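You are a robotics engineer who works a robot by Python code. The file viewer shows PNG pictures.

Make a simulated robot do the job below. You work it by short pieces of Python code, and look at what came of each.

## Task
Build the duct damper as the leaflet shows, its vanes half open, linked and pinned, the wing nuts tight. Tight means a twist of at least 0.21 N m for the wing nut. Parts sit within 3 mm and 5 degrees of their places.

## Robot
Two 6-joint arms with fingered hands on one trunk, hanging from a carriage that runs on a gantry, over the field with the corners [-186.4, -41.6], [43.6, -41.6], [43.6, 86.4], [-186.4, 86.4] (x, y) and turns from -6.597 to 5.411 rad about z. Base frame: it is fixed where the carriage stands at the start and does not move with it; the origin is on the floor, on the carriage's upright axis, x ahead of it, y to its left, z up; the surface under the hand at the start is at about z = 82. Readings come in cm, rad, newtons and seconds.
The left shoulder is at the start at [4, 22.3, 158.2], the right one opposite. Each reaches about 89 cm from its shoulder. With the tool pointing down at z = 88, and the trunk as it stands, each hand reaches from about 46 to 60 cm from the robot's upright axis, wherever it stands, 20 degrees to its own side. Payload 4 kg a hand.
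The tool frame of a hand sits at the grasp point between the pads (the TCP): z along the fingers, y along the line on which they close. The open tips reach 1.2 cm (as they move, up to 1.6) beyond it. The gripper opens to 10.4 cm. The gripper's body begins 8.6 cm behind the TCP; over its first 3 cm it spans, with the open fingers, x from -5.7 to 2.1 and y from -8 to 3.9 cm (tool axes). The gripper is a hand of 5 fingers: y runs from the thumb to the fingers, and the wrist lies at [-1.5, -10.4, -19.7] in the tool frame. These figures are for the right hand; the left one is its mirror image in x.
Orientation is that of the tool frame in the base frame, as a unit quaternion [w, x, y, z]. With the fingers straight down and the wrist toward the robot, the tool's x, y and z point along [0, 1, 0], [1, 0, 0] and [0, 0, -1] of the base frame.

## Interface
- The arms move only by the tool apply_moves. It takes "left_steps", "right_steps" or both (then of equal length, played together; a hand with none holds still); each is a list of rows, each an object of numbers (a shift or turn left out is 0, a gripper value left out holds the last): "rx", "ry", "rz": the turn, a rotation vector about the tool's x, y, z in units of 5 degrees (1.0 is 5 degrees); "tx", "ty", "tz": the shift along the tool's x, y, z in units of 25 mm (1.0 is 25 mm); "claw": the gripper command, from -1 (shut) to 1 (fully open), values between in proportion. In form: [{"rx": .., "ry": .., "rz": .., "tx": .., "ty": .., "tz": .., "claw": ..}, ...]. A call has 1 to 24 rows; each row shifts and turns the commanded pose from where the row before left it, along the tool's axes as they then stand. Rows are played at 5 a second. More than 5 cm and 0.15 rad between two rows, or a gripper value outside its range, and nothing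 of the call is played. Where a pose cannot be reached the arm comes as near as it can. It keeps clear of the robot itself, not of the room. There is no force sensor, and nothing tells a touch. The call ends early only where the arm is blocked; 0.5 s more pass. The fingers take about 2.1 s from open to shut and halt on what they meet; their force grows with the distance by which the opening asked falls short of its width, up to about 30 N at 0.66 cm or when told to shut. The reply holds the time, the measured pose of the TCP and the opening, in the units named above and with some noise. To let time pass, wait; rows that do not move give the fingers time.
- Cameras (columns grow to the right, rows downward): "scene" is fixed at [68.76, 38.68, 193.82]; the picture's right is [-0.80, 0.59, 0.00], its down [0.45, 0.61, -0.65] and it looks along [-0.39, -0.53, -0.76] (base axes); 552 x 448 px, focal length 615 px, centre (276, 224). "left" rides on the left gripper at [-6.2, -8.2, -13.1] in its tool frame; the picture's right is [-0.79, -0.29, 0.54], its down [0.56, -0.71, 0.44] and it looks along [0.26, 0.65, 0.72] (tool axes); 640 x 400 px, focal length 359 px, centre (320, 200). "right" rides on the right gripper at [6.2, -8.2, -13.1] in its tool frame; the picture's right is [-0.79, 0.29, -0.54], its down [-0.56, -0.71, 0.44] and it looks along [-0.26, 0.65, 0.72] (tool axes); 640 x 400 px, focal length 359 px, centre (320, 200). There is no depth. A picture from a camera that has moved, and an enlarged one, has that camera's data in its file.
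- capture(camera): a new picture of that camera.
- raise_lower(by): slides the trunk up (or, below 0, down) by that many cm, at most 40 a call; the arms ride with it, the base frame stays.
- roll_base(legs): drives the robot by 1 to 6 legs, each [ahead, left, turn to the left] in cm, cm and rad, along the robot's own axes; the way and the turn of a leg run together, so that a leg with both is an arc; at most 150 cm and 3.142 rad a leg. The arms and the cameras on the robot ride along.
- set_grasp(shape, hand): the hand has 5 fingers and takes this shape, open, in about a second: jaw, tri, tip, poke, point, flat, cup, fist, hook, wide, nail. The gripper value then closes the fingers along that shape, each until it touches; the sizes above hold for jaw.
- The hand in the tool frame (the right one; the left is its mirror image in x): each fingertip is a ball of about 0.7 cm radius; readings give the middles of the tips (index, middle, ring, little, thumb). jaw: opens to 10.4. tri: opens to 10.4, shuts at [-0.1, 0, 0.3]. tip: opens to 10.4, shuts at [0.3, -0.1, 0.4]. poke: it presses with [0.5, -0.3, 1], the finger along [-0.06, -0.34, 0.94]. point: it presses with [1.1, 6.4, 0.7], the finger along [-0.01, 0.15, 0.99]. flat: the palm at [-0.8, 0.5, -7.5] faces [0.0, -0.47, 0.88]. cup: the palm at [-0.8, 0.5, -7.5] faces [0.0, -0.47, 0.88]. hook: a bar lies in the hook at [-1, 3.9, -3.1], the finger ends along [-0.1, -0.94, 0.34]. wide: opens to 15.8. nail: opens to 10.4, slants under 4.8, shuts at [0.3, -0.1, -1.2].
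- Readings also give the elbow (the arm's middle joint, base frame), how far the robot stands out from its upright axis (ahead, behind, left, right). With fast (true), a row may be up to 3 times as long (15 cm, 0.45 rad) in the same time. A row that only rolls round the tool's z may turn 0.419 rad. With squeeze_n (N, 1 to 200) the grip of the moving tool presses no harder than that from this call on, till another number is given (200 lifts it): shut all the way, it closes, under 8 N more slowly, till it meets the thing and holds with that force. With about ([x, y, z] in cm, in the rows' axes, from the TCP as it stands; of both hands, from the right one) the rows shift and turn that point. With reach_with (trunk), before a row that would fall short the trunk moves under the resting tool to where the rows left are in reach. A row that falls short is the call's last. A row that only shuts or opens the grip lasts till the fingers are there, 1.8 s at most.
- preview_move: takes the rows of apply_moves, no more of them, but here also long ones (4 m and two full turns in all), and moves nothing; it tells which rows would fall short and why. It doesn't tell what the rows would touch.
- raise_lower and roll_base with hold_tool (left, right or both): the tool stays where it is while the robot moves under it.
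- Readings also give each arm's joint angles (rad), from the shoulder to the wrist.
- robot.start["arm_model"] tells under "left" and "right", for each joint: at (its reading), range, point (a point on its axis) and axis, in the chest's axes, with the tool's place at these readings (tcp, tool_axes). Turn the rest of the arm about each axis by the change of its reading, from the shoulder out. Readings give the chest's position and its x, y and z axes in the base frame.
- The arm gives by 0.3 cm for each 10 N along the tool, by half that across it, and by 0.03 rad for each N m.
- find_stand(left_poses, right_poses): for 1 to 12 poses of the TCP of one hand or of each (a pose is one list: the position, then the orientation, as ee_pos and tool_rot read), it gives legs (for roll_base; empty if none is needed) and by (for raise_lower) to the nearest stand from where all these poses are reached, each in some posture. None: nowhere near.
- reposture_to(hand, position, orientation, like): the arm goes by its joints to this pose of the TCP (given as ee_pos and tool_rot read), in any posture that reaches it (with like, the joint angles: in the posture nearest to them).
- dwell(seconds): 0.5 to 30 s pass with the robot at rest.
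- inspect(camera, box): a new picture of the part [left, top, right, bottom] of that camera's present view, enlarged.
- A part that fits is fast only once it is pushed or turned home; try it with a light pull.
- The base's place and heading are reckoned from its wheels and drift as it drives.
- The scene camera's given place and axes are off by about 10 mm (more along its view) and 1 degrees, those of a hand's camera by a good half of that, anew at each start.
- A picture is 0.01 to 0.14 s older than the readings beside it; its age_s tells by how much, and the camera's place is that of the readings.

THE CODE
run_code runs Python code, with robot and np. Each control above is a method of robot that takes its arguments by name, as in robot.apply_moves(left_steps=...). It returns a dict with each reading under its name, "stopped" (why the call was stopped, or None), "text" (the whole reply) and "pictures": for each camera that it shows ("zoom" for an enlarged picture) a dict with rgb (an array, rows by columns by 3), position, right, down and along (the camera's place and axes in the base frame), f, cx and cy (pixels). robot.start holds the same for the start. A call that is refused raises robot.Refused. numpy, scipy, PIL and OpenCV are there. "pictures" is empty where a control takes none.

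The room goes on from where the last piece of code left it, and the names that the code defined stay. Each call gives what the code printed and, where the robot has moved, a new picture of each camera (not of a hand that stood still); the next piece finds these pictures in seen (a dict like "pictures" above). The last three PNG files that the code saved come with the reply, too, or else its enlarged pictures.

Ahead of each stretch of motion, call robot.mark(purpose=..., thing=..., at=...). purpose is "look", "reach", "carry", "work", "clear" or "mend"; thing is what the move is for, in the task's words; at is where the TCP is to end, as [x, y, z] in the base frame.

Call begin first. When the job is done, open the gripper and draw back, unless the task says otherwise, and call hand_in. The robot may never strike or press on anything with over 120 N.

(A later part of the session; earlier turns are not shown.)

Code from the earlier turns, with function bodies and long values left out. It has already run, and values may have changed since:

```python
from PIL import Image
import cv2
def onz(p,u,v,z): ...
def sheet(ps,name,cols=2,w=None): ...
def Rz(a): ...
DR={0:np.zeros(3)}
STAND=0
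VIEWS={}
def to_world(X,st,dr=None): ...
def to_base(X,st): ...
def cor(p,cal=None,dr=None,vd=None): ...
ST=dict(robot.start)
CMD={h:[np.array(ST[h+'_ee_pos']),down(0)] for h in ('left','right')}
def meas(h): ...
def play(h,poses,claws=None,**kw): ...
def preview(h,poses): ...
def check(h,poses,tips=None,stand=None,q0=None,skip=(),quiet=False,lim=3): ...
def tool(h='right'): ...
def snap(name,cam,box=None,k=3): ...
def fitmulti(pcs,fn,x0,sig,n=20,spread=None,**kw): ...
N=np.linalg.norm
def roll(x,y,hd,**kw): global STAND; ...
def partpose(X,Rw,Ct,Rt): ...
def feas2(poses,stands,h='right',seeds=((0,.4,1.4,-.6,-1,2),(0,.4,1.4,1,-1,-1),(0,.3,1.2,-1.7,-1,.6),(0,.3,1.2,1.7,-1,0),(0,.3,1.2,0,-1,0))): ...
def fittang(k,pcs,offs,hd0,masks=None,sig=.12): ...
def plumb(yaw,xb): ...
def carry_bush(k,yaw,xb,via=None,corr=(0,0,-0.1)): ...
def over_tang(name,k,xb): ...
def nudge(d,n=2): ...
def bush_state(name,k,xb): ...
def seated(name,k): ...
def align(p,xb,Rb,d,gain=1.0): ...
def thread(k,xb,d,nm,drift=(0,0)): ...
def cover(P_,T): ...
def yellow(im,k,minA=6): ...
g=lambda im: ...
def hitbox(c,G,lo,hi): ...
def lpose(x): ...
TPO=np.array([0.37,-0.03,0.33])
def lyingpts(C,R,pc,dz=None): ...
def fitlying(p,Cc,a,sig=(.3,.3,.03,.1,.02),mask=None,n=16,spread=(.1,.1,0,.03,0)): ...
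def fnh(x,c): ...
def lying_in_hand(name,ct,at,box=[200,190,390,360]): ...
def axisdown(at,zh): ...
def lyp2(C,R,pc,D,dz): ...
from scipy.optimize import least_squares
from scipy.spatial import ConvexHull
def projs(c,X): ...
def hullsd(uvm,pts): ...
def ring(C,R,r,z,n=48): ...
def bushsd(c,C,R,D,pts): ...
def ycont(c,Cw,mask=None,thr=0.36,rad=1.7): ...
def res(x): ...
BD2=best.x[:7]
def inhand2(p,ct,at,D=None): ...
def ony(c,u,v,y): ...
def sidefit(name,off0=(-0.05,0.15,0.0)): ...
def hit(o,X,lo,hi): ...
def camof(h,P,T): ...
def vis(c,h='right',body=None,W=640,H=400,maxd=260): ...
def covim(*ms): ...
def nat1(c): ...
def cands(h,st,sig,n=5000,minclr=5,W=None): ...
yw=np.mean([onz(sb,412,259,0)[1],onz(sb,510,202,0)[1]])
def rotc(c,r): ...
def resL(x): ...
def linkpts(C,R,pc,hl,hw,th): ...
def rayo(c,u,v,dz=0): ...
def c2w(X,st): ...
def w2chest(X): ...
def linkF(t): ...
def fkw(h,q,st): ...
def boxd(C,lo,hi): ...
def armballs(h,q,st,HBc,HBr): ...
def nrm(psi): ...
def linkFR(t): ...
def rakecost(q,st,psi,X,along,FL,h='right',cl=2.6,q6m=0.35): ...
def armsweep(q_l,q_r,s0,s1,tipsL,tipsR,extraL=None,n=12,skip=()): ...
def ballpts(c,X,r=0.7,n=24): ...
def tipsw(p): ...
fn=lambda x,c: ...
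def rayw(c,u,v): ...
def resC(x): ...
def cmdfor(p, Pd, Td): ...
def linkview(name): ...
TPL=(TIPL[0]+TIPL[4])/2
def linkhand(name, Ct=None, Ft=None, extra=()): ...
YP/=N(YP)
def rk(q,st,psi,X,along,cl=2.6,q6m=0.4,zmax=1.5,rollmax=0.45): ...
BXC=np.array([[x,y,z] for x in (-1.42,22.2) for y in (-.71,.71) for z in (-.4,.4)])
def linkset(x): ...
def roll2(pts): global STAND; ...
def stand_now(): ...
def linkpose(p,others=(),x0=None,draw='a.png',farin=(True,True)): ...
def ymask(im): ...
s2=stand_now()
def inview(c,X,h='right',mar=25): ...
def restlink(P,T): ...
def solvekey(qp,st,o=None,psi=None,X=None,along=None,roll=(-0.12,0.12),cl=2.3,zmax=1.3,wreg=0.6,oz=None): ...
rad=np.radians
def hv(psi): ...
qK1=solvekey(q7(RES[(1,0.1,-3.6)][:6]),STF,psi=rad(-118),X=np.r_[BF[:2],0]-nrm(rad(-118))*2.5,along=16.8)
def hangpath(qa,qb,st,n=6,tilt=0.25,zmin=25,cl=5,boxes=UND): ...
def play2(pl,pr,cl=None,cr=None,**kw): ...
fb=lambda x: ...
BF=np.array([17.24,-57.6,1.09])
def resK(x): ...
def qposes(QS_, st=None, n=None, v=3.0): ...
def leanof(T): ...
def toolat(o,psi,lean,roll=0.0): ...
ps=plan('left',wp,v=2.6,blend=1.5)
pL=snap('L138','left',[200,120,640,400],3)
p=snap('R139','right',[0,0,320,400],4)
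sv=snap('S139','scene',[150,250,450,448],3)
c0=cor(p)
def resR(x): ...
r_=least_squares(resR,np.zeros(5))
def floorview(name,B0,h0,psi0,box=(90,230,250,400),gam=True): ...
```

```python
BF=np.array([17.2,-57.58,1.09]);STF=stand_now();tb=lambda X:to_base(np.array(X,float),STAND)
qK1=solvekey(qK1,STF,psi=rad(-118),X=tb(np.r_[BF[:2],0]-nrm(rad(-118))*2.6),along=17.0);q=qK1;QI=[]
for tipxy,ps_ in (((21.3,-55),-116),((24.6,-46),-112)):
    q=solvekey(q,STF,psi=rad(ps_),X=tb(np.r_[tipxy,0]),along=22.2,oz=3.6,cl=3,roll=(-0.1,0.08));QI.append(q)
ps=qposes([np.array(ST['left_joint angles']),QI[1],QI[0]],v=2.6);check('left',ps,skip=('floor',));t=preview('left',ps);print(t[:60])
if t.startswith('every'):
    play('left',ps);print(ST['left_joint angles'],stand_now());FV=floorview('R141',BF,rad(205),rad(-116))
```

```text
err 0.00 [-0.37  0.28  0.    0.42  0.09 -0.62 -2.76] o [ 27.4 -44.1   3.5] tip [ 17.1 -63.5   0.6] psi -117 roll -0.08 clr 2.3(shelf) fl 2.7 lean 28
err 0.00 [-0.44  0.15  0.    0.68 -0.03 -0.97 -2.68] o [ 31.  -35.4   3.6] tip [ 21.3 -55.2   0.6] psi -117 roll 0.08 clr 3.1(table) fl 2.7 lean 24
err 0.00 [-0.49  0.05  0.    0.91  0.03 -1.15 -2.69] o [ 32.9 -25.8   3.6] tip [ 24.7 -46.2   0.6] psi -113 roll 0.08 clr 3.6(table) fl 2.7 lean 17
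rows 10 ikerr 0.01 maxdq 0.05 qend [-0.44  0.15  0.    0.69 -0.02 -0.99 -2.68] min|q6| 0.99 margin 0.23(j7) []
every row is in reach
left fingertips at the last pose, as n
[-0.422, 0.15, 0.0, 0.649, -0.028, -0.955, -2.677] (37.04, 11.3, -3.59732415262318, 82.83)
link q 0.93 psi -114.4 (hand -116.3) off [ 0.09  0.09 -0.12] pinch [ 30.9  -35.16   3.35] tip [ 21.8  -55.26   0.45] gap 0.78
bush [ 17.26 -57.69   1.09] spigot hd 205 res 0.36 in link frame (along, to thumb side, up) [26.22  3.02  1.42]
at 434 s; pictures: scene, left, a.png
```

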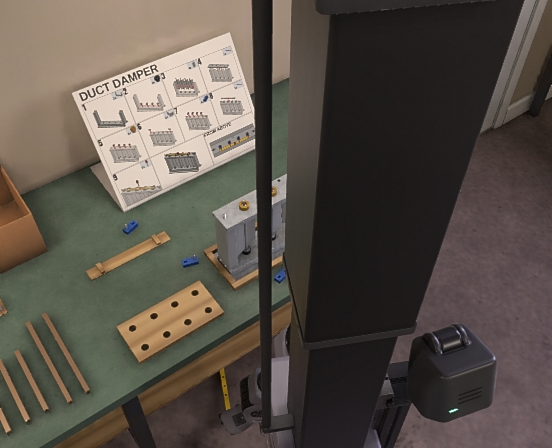

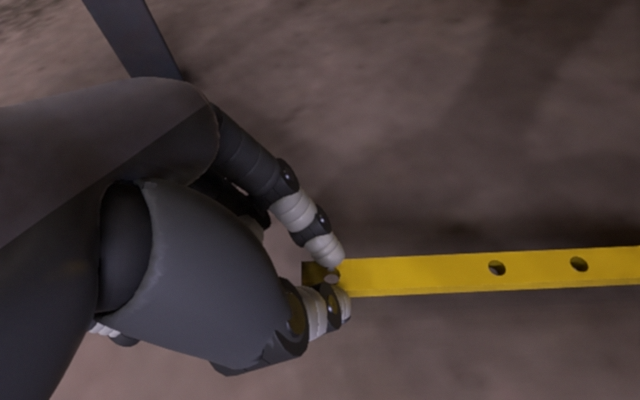

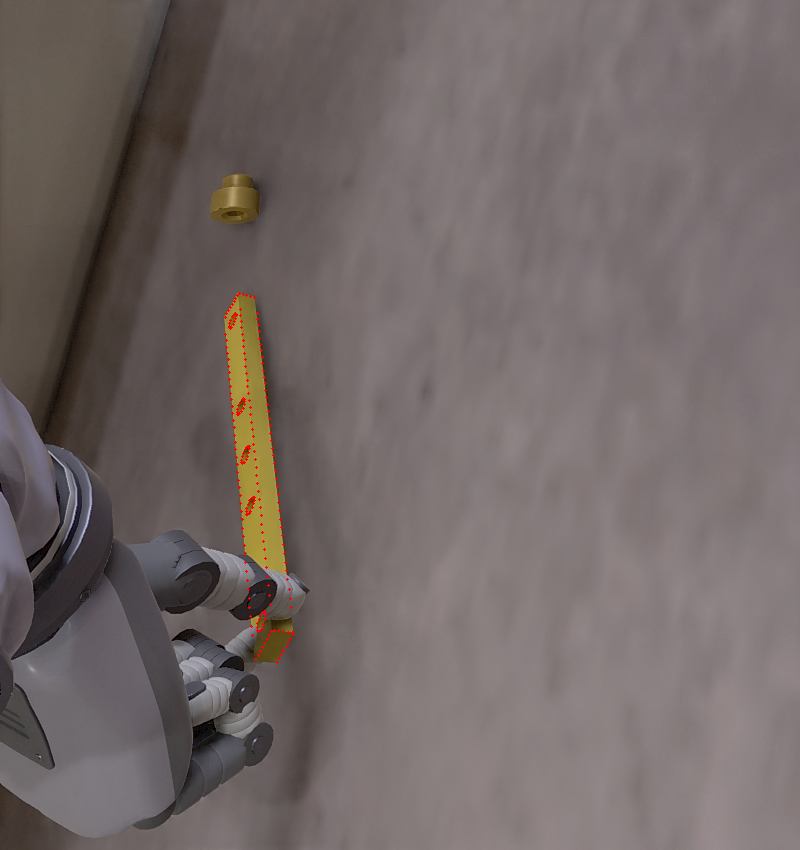

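```python
ps=qposes([np.array(ST['left_joint angles']),qK1],v=2.0);check('left',ps,skip=('floor',),lim=4);t=preview('left',ps);print(t[:60])
if t.startswith('every'):
    play('left',ps);print(ST['left_joint angles'],stand_now(),meas('left')[0]-CMD['left'][0]);FV=floorview('R142',BF,rad(205),rad(-116))
    z=snap('R142w','right',[0,200,200,400],4);Image.fromarray(g(z['rgb'])).save('b.png')
```

```text
rows 7 ikerr 0.01 maxdq 0.06 qend [-0.4   0.28  0.    0.48  0.09 -0.67 -2.74] min|q6| 0.67 margin 0.26(j7) [(2.2, 'shelf', 'cam', 6), (2.3, 'table', 'upper', 6)]
every row is in reach
left fingertips at the last pose, as n
[-0.347, 0.272, 0.0, 0.38, 0.086, -0.609, -2.759] (37.02, 11.32, -3.59732415262318, 82.82) [-0.08 -0.05 -0.24]
link q 0.88 psi -117.0 (hand -117.2) off [ 0.01  0.11 -0.18] pinch [ 27.29 -43.52   3.31] tip [ 17.27 -63.18   0.46] gap 0.78
bush [ 17.16 -57.73   1.09] spigot hd 202 res 0.25 in link frame (along, to thumb side, up) [17.41  2.57 -0.18]
at 436 s; pictures: scene, left, a.png, b.png
```

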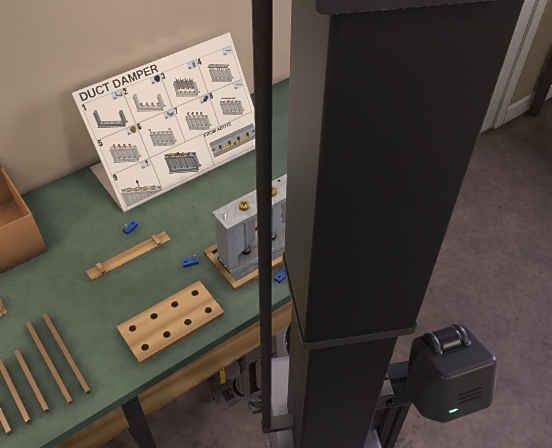

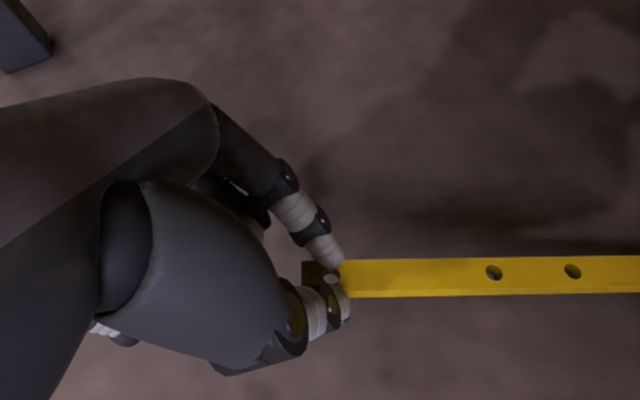

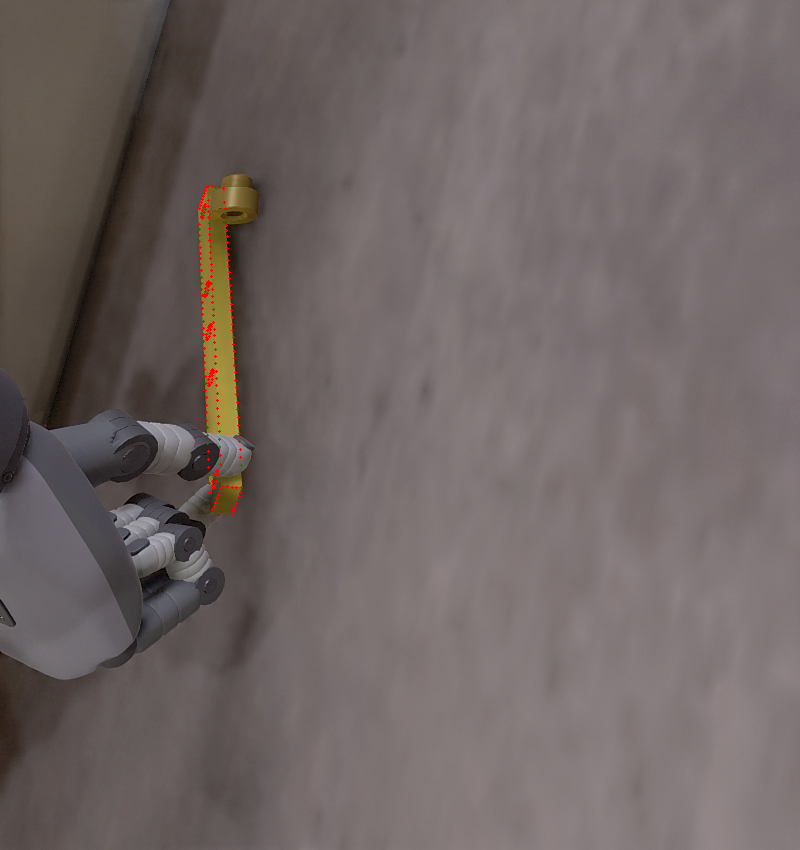

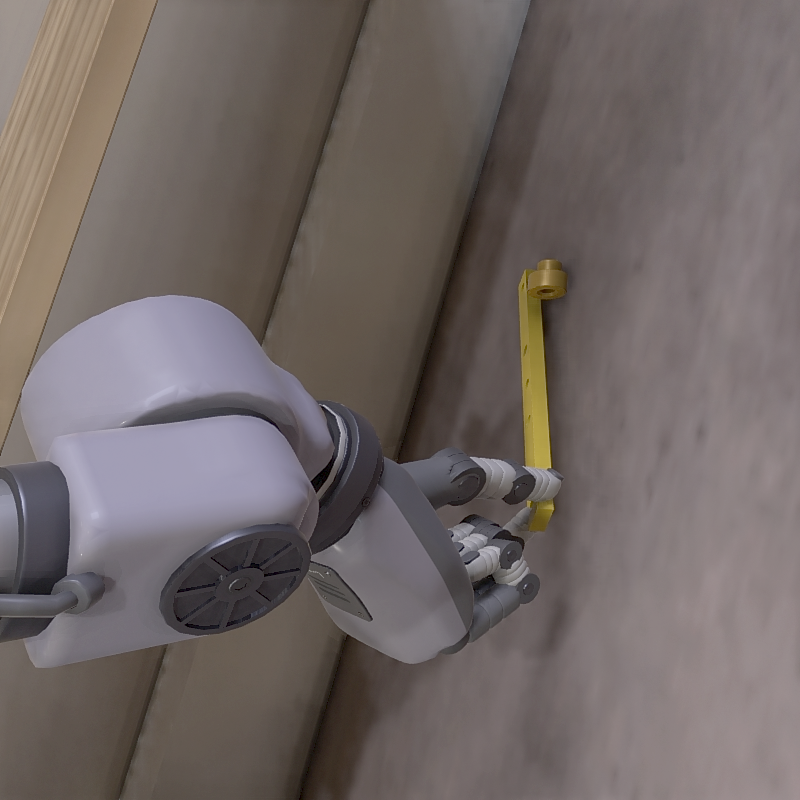

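```python
def sweep(B,hdroll,keys,v=1.3,go=True):
    q=np.array(ST['left_joint angles']);QS=[q]
    for s_,ps_,al,lat in keys:
        q=solvekey(q,STF,psi=rad(ps_),X=tb(np.r_[B[:2],0]+hv(rad(hdroll))*s_-nrm(rad(ps_))*lat),along=al,oz=3.2,roll=(-0.08,0.1));QS.append(q)
    ps=qposes(QS,v=v);n=max(len(ps),int(np.ceil((keys[-1][0]+1)/v))+1);ps=qposes(QS,v=v,n=n);check('left',ps,skip=('floor',),lim=4);t=preview('left',ps);print(t[:40])
    if go and t.startswith('every'): play('left',ps)
sweep(BF,113,[(0,-120,17.5,1.9),(2,-125,18,1.9),(4.5,-131,18.3,1.85)],v=1.0)
FV=floorview('R143',BF+hv(rad(113))*4.5,rad(205),rad(-128))
```

```text
err 0.00 [-0.37  0.27  0.    0.42  0.1  -0.61 -2.81] o [ 27.6 -43.6   3.2] tip [ 16.5 -62.7   0.6] psi -119 roll -0.08 clr 2.4(table) fl 2.4 lean 26
err 0.00 [-0.39  0.25  0.    0.46  0.02 -0.68 -2.85] o [ 28.3 -42.3   3.2] tip [ 15.6 -60.4   0.6] psi -125 roll -0.01 clr 2.5(table) fl 2.4 lean 23
err 0.00 [-0.41  0.22  0.    0.5  -0.07 -0.73 -2.9 ] o [ 28.8 -41.1   3.2] tip [ 14.3 -57.7   0.6] psi -131 roll 0.04 clr 2.6(table) fl 2.4 lean 20
rows 7 ikerr 0.01 maxdq 0.12 qend [-0.43  0.22  0.    0.54 -0.07 -0.76 -2.9 ] min|q6| 0.66 margin 0.10(j7) [(2.3, 'shelf', 'cam', 0), (2.3, 'table', 'upper', 0)]
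every row is in reach
left fingertips at
link q 0.89 psi -121.4 (hand -131.5) off [ 0.02  0.41 -0.08] pinch [ 28.77 -40.4    3.06] tip [ 17.26 -59.26   0.44] gap 0.78
bush [ 16.73 -56.6    1.09] spigot hd 208 res 0.47 in link frame (along, to thumb side, up) [20.19  1.81  0.51]
at 437 s; pictures: scene, left, a.png
```

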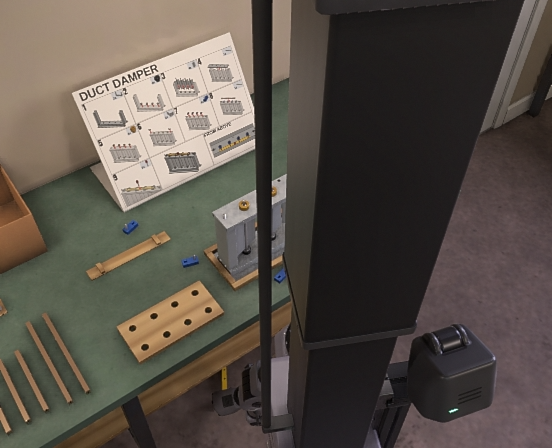

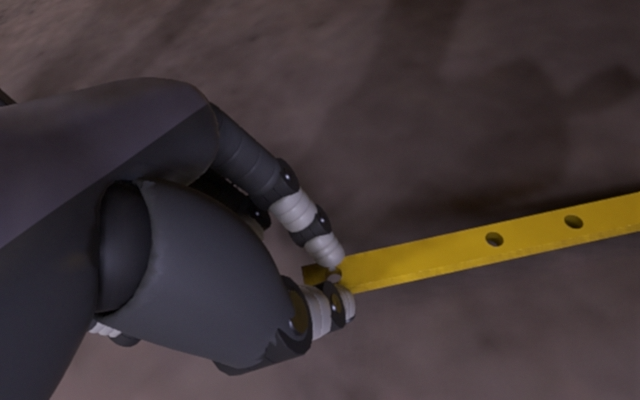

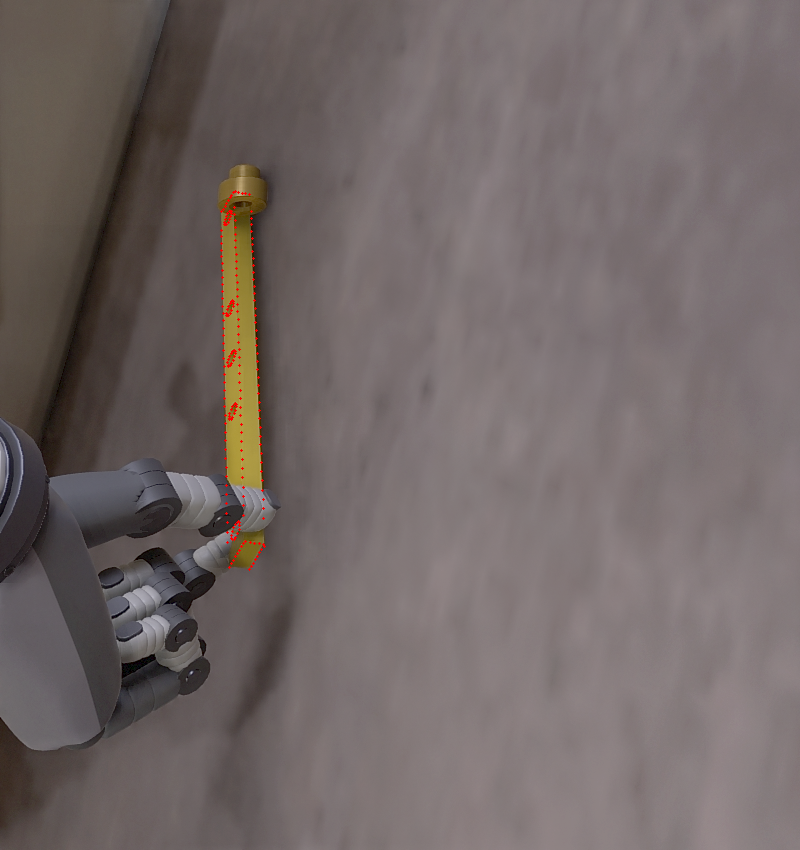

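```python
print(ST['left_fingertips'],ST['left_finger_gap'],ST['clock'])
pL=snap('L143','left',[260,200,420,340],6);z=snap('R143z','right',[110,250,170,350],6)
a_=g(pL['rgb']);b_=cv2.resize(g(z['rgb']),None,fx=1.4,fy=1.4);sheet([a_,b_],'a.png')
r=robot.capture(camera='left');print(r.get('left_fingertips'),r.get('clock'))
```

```text
[[-0.56, 1.09, 0.28], [1.02, -0.19, -5.87], [2.68, -0.44, -6.49], [4.26, -0.72, -7.11], [-0.23, -1.09, 0.34]] 0.78 437.2
None None
at 437 s; pictures: a.png
```

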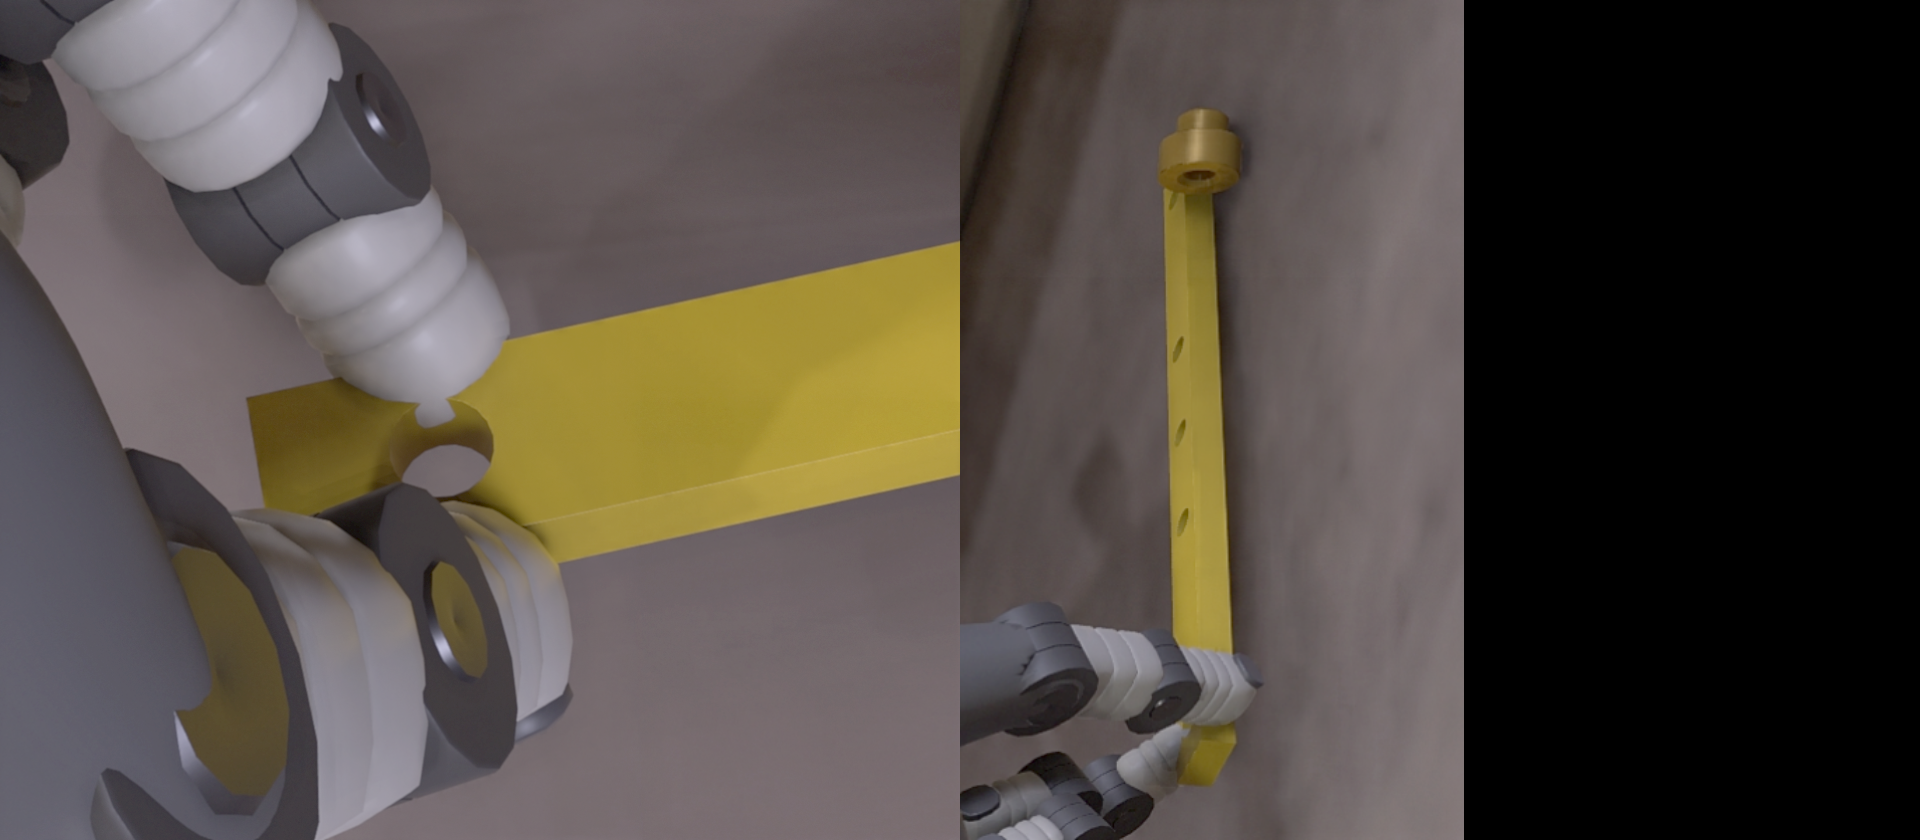

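```python
def sweep2(keys,v=1.3,n=None,go=True):
    q=np.array(ST['left_joint angles']);QS=[q]
    for oxy,ps_ in keys:
        q=solvekey(q,STF,psi=rad(ps_),o=tb(np.r_[oxy,3.15]),roll=(-0.1,0.08));QS.append(q)
    ps=qposes(QS,v=v,n=n);check('left',ps,skip=('floor',),lim=4);t=preview('left',ps);print(t[:40])
    if go and t.startswith('every'): play('left',ps)
sweep2([((28.4,-40.9),-138),((28.2,-40.6),-146)],n=6)
FV=floorview('R144',FV['B']+hv(rad(115))*4.5,rad(207),rad(-135));print(ST['left_fingertips'])
```

```text
err 0.00 [-0.42  0.21  0.    0.49 -0.19 -0.69 -2.9 ] o [ 28.5 -41.1   3.2] tip [ 12.2 -55.9   0.6] psi -138 roll 0.04 clr 2.7(table) fl 2.3 lean 19
err 0.00 [-0.45  0.2   0.    0.49 -0.33 -0.65 -2.9 ] o [ 28.3 -40.8   3.2] tip [ 10.1 -53.2   0.6] psi -146 roll 0.05 clr 2.6(table) fl 2.3 lean 18
rows 6 ikerr 0.00 maxdq 0.06 qend [-0.47  0.2   0.    0.53 -0.3  -0.69 -2.92] min|q6| 0.69 margin 0.08(j7) [(2.6, 'table', 'upper', 0), (3.8, 'shelf', 'cam', 0)]
every row is in reach
left fingertips at
link q 0.86 psi -137.1 (hand -145.9) off [-0.04  0.56 -0.14] pinch [ 28.28 -40.09   3.13] tip [ 12.1  -55.12   0.43] gap 0.69
bush [ 11.2  -52.62   1.09] spigot hd 232 res 0.68 in link frame (along, to thumb side, up) [21.14  2.4   0.7 ]
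[[-0.64, 1.09, 0.44], [1.02, -0.19, -5.87], [2.68, -0.44, -6.49], [4.26, -0.72, -7.11], [-0.09, -1.12, 0.36]]
at 439 s; pictures: scene, left, a.png
```

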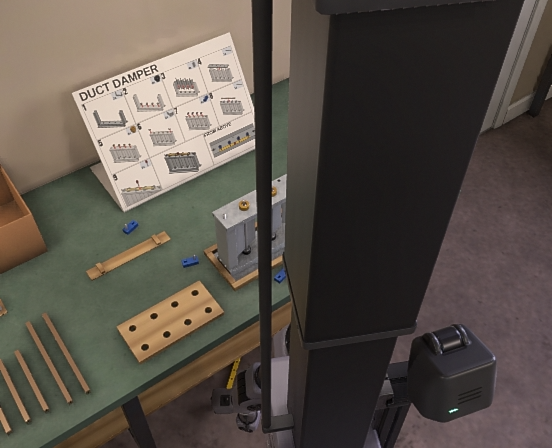

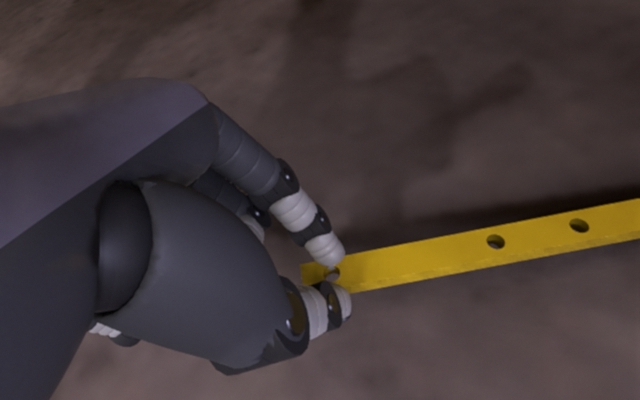

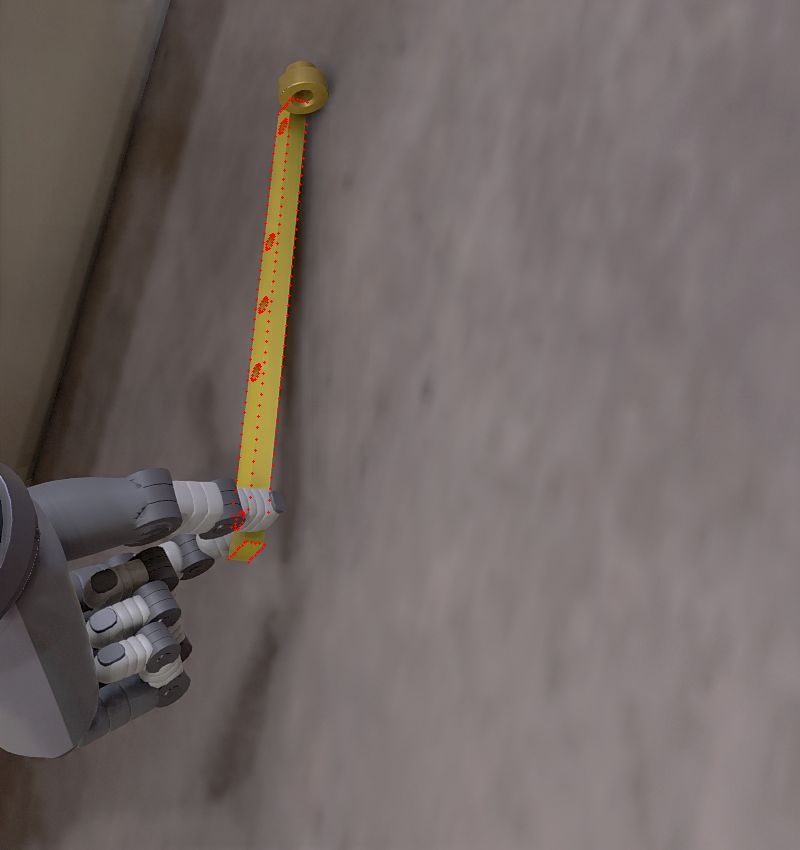

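```python
sweep2([((26.0,-42.2),-145),((23.5,-42.5),-150),((21.5,-41.5),-163)],n=10)
FV=floorview('R145',np.array([5.7,-46.1,1.09]),rad(210),rad(-154),box=(110,180,300,380));print(ST['left_fingertips'])
```

```text
err 0.00 [-0.41  0.23  0.    0.43 -0.3  -0.58 -2.89] o [ 26.1 -42.4   3.2] tip [  8.  -55.    0.6] psi -145 roll 0.01 clr 2.5(table) fl 2.4 lean 20
err 0.00 [-0.41  0.25  0.    0.42 -0.37 -0.53 -2.9 ] o [ 23.6 -42.7   3.2] tip [  4.4 -53.7   0.6] psi -150 roll -0.02 clr 2.4(table) fl 2.4 lean 21
err 0.00 [-0.43  0.25  0.    0.43 -0.59 -0.49 -2.9 ] o [ 21.6 -41.7   3.2] tip [  0.5 -48.1   0.6] psi -163 roll -0.01 clr 2.3(table) fl 2.4 lean 19
rows 10 ikerr 0.01 maxdq 0.07 qend [-0.45  0.25  0.    0.48 -0.54 -0.53 -2.95] min|q6| 0.53 margin 0.05(j7) [(2.3, 'table', 'upper', 9), (3.3, 'shelf', 'cam', 4)]
every row is in reach
left fingertips at
link q 0.93 psi -159.2 (hand -162.8) off [ 0.04  0.57 -0.03] pinch [ 21.74 -40.82   3.02] tip [  1.08 -48.66   0.42] gap 0.81
bush not fitted min() iterable argument is empty
[[-0.53, 0.98, 0.36], [1.02, -0.19, -5.87], [2.68, -0.44, -6.49], [4.26, -0.72, -7.11], [0.17, -1.17, 0.17]]
at 442 s; pictures: scene, left, a.png
```

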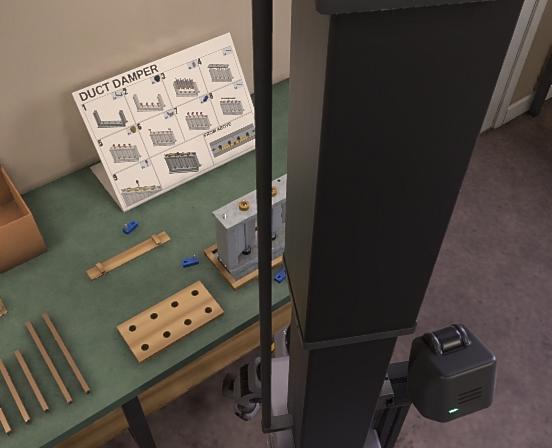

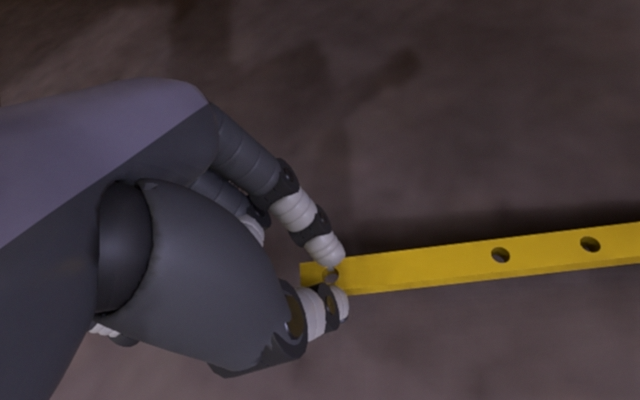

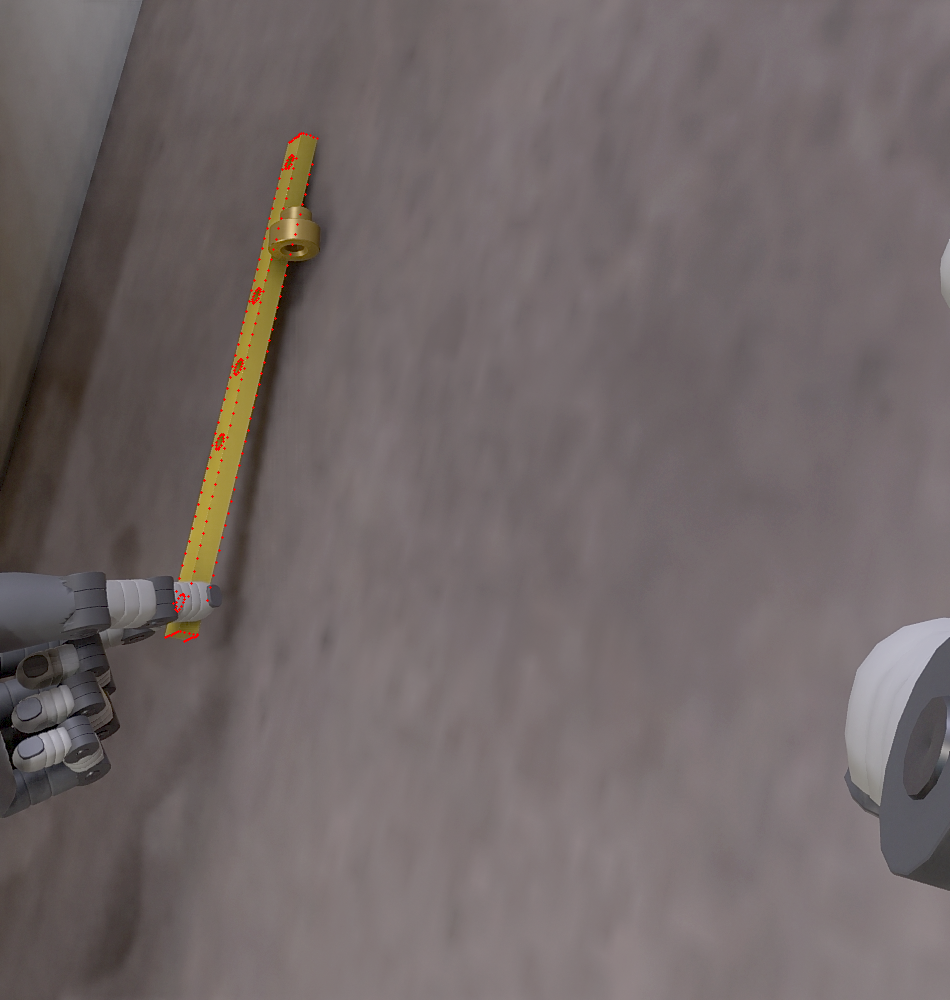

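```python
c=cor(VIEWS['R145']);B=onz(c,294,240,1.09);print(B,(FV['R'].T@(B-FV['o']))*[1,-1,1])
sweep2([((20.0,-35.0),-168),((18.5,-27),-170),((17.5,-18.5),-170)],v=2.2,go=False)
```

```text
[  6.02 -44.88   1.09] [16.26  1.78 -0.03]
err 0.01 [-0.52  0.18  0.    0.67 -0.7  -0.57 -2.87] o [ 20.1 -35.2   3.1] tip [ -1.5 -39.6   0.6] psi -168 roll -0.06 clr 2.4(table) fl 2.3 lean 22
err 0.00 [-0.53  0.08  0.    0.81 -0.79 -0.67 -2.88] o [ 18.6 -27.2   3.1] tip [ -3.2 -30.7   0.6] psi -170 roll -0.10 clr 3.2(table) fl 2.3 lean 24
err 0.09 [-0.47 -0.04  0.    0.86 -0.87 -0.8  -2.9 ] o [ 17.6 -18.7   3.1] tip [ -4.2 -22.2   0.6] psi -170 roll -0.10 clr 4.2(table) fl 2.3 lean 24
rows 13 ikerr 0.00 maxdq 0.15 qend [-0.48 -0.05  0.    0.88 -0.85 -0.82 -2.92] min|q6| 0.54 margin 0.07(j7) [(2.3, 'table', 'upper', 0)]
every row is in reach
left fingertips at
at 442 s; pictures: scene
```

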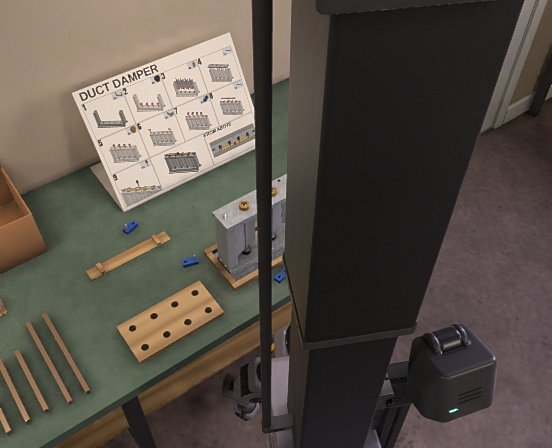

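```python
sweep2([((19.6,-35.0),-168),((17.3,-27),-171),((15.2,-19),-171)],v=2.2)
FV=floorview('R146',np.array([-0.5,-22,1.09]),rad(195),rad(-165),box=(130,150,330,380));print(ST['left_fingertips'])
```

```text
err 0.01 [-0.51  0.19  0.    0.67 -0.7  -0.56 -2.87] o [ 19.7 -35.2   3.1] tip [ -1.9 -39.6   0.6] psi -168 roll -0.07 clr 2.4(table) fl 2.3 lean 22
err 0.00 [-0.51  0.09  0.    0.8  -0.79 -0.67 -2.89] o [ 17.4 -27.2   3.1] tip [ -4.4 -30.3   0.6] psi -171 roll -0.10 clr 3.2(table) fl 2.3 lean 24
err 0.07 [-0.44 -0.02  0.    0.84 -0.87 -0.79 -2.9 ] o [ 15.3 -19.2   3.1] tip [ -6.5 -22.4   0.6] psi -171 roll -0.10 clr 4.2(table) fl 2.3 lean 25
rows 13 ikerr 0.00 maxdq 0.15 qend [-0.45 -0.02  0.    0.87 -0.85 -0.81 -2.92] min|q6| 0.54 margin 0.07(j7) [(2.2, 'table', 'upper', 0)]
every row is in reach
left fingertips at
link q 0.93 psi -165.5 (hand -171.0) off [-0.05  0.32 -0.11] pinch [ 15.38 -18.67   3.18] tip [ -6.   -24.19   0.43] gap 0.81
bush [ -2.99 -21.46   1.09] spigot hd 194 res 0.41 in link frame (along, to thumb side, up) [18.6   1.9   0.04]
[[-0.53, 0.98, 0.36], [1.02, -0.19, -5.87], [2.68, -0.44, -6.49], [4.26, -0.72, -7.11], [0.0, -1.09, 0.32]]
at 445 s; pictures: scene, left, a.png
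```

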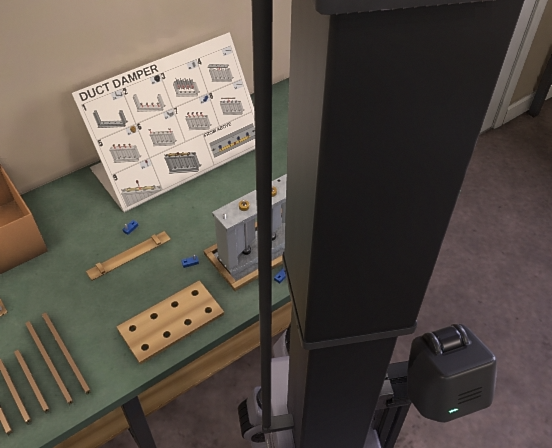

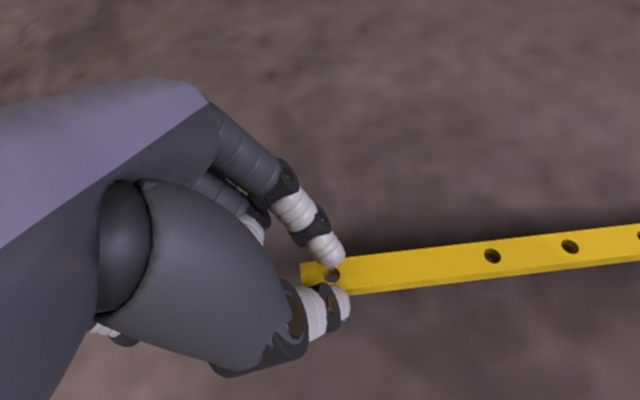

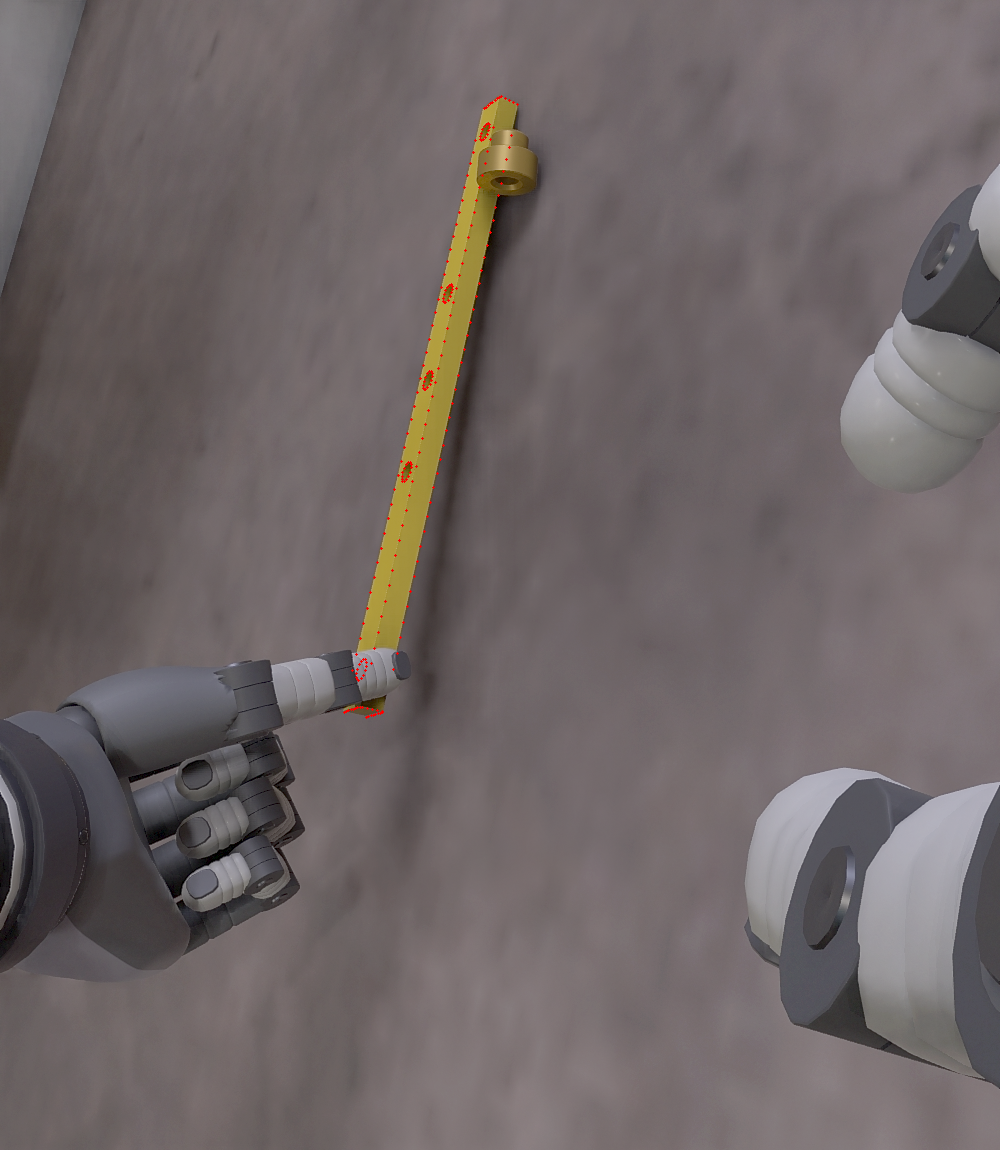

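```python
def bushF(t):
    y=np.array([0.67,3.1,0.07]);y/=N(y);ez=np.array([0,0,1.])-y*y[2];ez/=N(ez);ex=np.cross(y,ez);a=ex*np.cos(rad(t))+ez*np.sin(rad(t));return np.c_[a,y,np.cross(a,y)]
def bushpick(B,h,t=19):
    a=hv(h);dn=np.array([0,0,-1.]);return partpose(B,np.c_[a,np.cross(dn,a),dn],TPO,bushF(t))
print(bushF(19)[:,0]);B=np.array([-13.,8,1.12]);Pp,Tp=bushpick(B,rad(194));print(Pp,Tp,'wrist',Pp+Tp@[-1.5,-10.4,-19.7])
seedsR=[np.array(s)*1. for s in ((0,.2,.8,0,-.7,0),(0,.2,.8,0,-.7,2.4),(0,.2,.8,0,-.7,-2.4),(0,.2,.8,1.5,-.7,1),(0,.2,.8,-1.5,-.7,-1),(0,.2,.8,1.5,-.7,-1.5),(0,.2,.8,-1.5,-.7,1.5))]
for hd in (-4.4,-3.6,-3.0,-2.4,-1.8,-1.2,-0.6):
    stands=[(x,y,hd,82.9) for x in range(-40,44,6) for y in range(12,60,6)]
    Q_,X_=feas2([(Pp,Tp),(Pp+[0,0,10],Tp)],stands,seeds=seedsR);sc=Q_.min(1)
    for i in np.argsort(-sc)[:2]: print(stands[i],sc[i].round(2),X_[i,0])
```

```text
[ 0.92 -0.21  0.33]
[-12.54   8.06   1.31] [[-0.95 -0.04 -0.32]
 [-0.02  1.   -0.06]
 [ 0.32 -0.05 -0.95]] wrist [-4.43 -1.17 19.95]
(-40, 12, -4.4, 82.9) -9.0 [-0.64  0.23  0.54 -2.86 -0.62  3.  ]
(-40, 18, -4.4, 82.9) -9.0 [-0.56  0.19  0.21 -2.86 -0.84  3.  ]
(-40, 12, -3.6, 82.9) -9.0 [-0.62 -0.11  0.03 -2.81 -1.1   3.  ]
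(-40, 18, -3.6, 82.9) -9.0 [-0.65 -0.17  0.03 -2.82 -1.11  3.  ]
(-40, 12, -3.0, 82.9) -9.0 [-0.62 -0.39  0.19 -2.36 -1.03  3.  ]
(-40, 18, -3.0, 82.9) -9.0 [-0.61 -0.4   0.2  -2.36 -1.01  3.  ]
(-40, 12, -2.4, 82.9) -9.0 [-0.38 -0.4   0.03 -1.85 -0.99  3.  ]
(-40, 18, -2.4, 82.9) -9.0 [-0.3  -0.4   0.03 -1.76 -1.04  3.  ]
(8, 12, -1.8, 82.9) -0.24 [ 0.01 -0.28  0.22 -0.77 -1.03 -2.53]
(-40, 12, -1.8, 82.9) -9.0 [-0.12 -0.4   0.03 -1.15 -1.02  3.  ]
(26, 18, -1.2, 82.9) 0.26 [-0.26  0.11  0.64  0.05 -1.05 -2.74]
(26, 12, -1.2, 82.9) 0.23 [-0.37  0.08  0.68  0.02 -0.98 -2.7 ]
(8, 36, -0.6, 82.9) 0.3 [-0.16  0.16  0.65  0.49 -1.16 -2.47]
(14, 30, -0.6, 82.9) 0.29 [-0.34  0.14  0.75  0.5  -1.08 -2.48]
at 445 s; pictures: none, as the robot has not moved
```

```python
x0,y0,h0,z0=stand_now();tgt=(x0+30*np.cos(rad(110)),y0+30*np.sin(rad(110)),h0,z0)
print(armsweep(np.array(ST['left_joint angles']),np.array(ST['right_joint angles']),stand_now(),tgt,ST['left_fingertips'],ST['right_fingertips'],skip=('floor',)))
roll(*tgt[:3]);FV=floorview('R147',np.array([-12,9,1.09]),rad(195),rad(-165),box=(130,100,330,380));print(ST['left_fingertips'],ST['clock'])
```

```text
[(1.7, 'crate', 'right', 'wrist', np.float64(1.0)), (4.3, 'crate', 'right', 'wrist', np.float64(0.9)), (4.3, 'table', 'left', 'upper', np.float64(0.0))]
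stand 10 [26.73 39.49 -3.6  82.88] [26.73, 39.63, 2.69]
link q 0.91 psi -168.6 (hand -170.9) off [ 0.06  0.48 -0.15] pinch [5.1  9.83 3.17] tip [-16.55   5.47   0.43] gap 0.81
bush [-13.12   8.43   1.09] spigot hd 192 res 0.35 in link frame (along, to thumb side, up) [18.25  2.23 -0.05]
[[-0.53, 0.98, 0.36], [1.02, -0.19, -5.87], [2.68, -0.44, -6.49], [4.26, -0.72, -7.11], [0.08, -0.91, 0.14]] 447.9
at 448 s; pictures: scene, right, left, a.png
```

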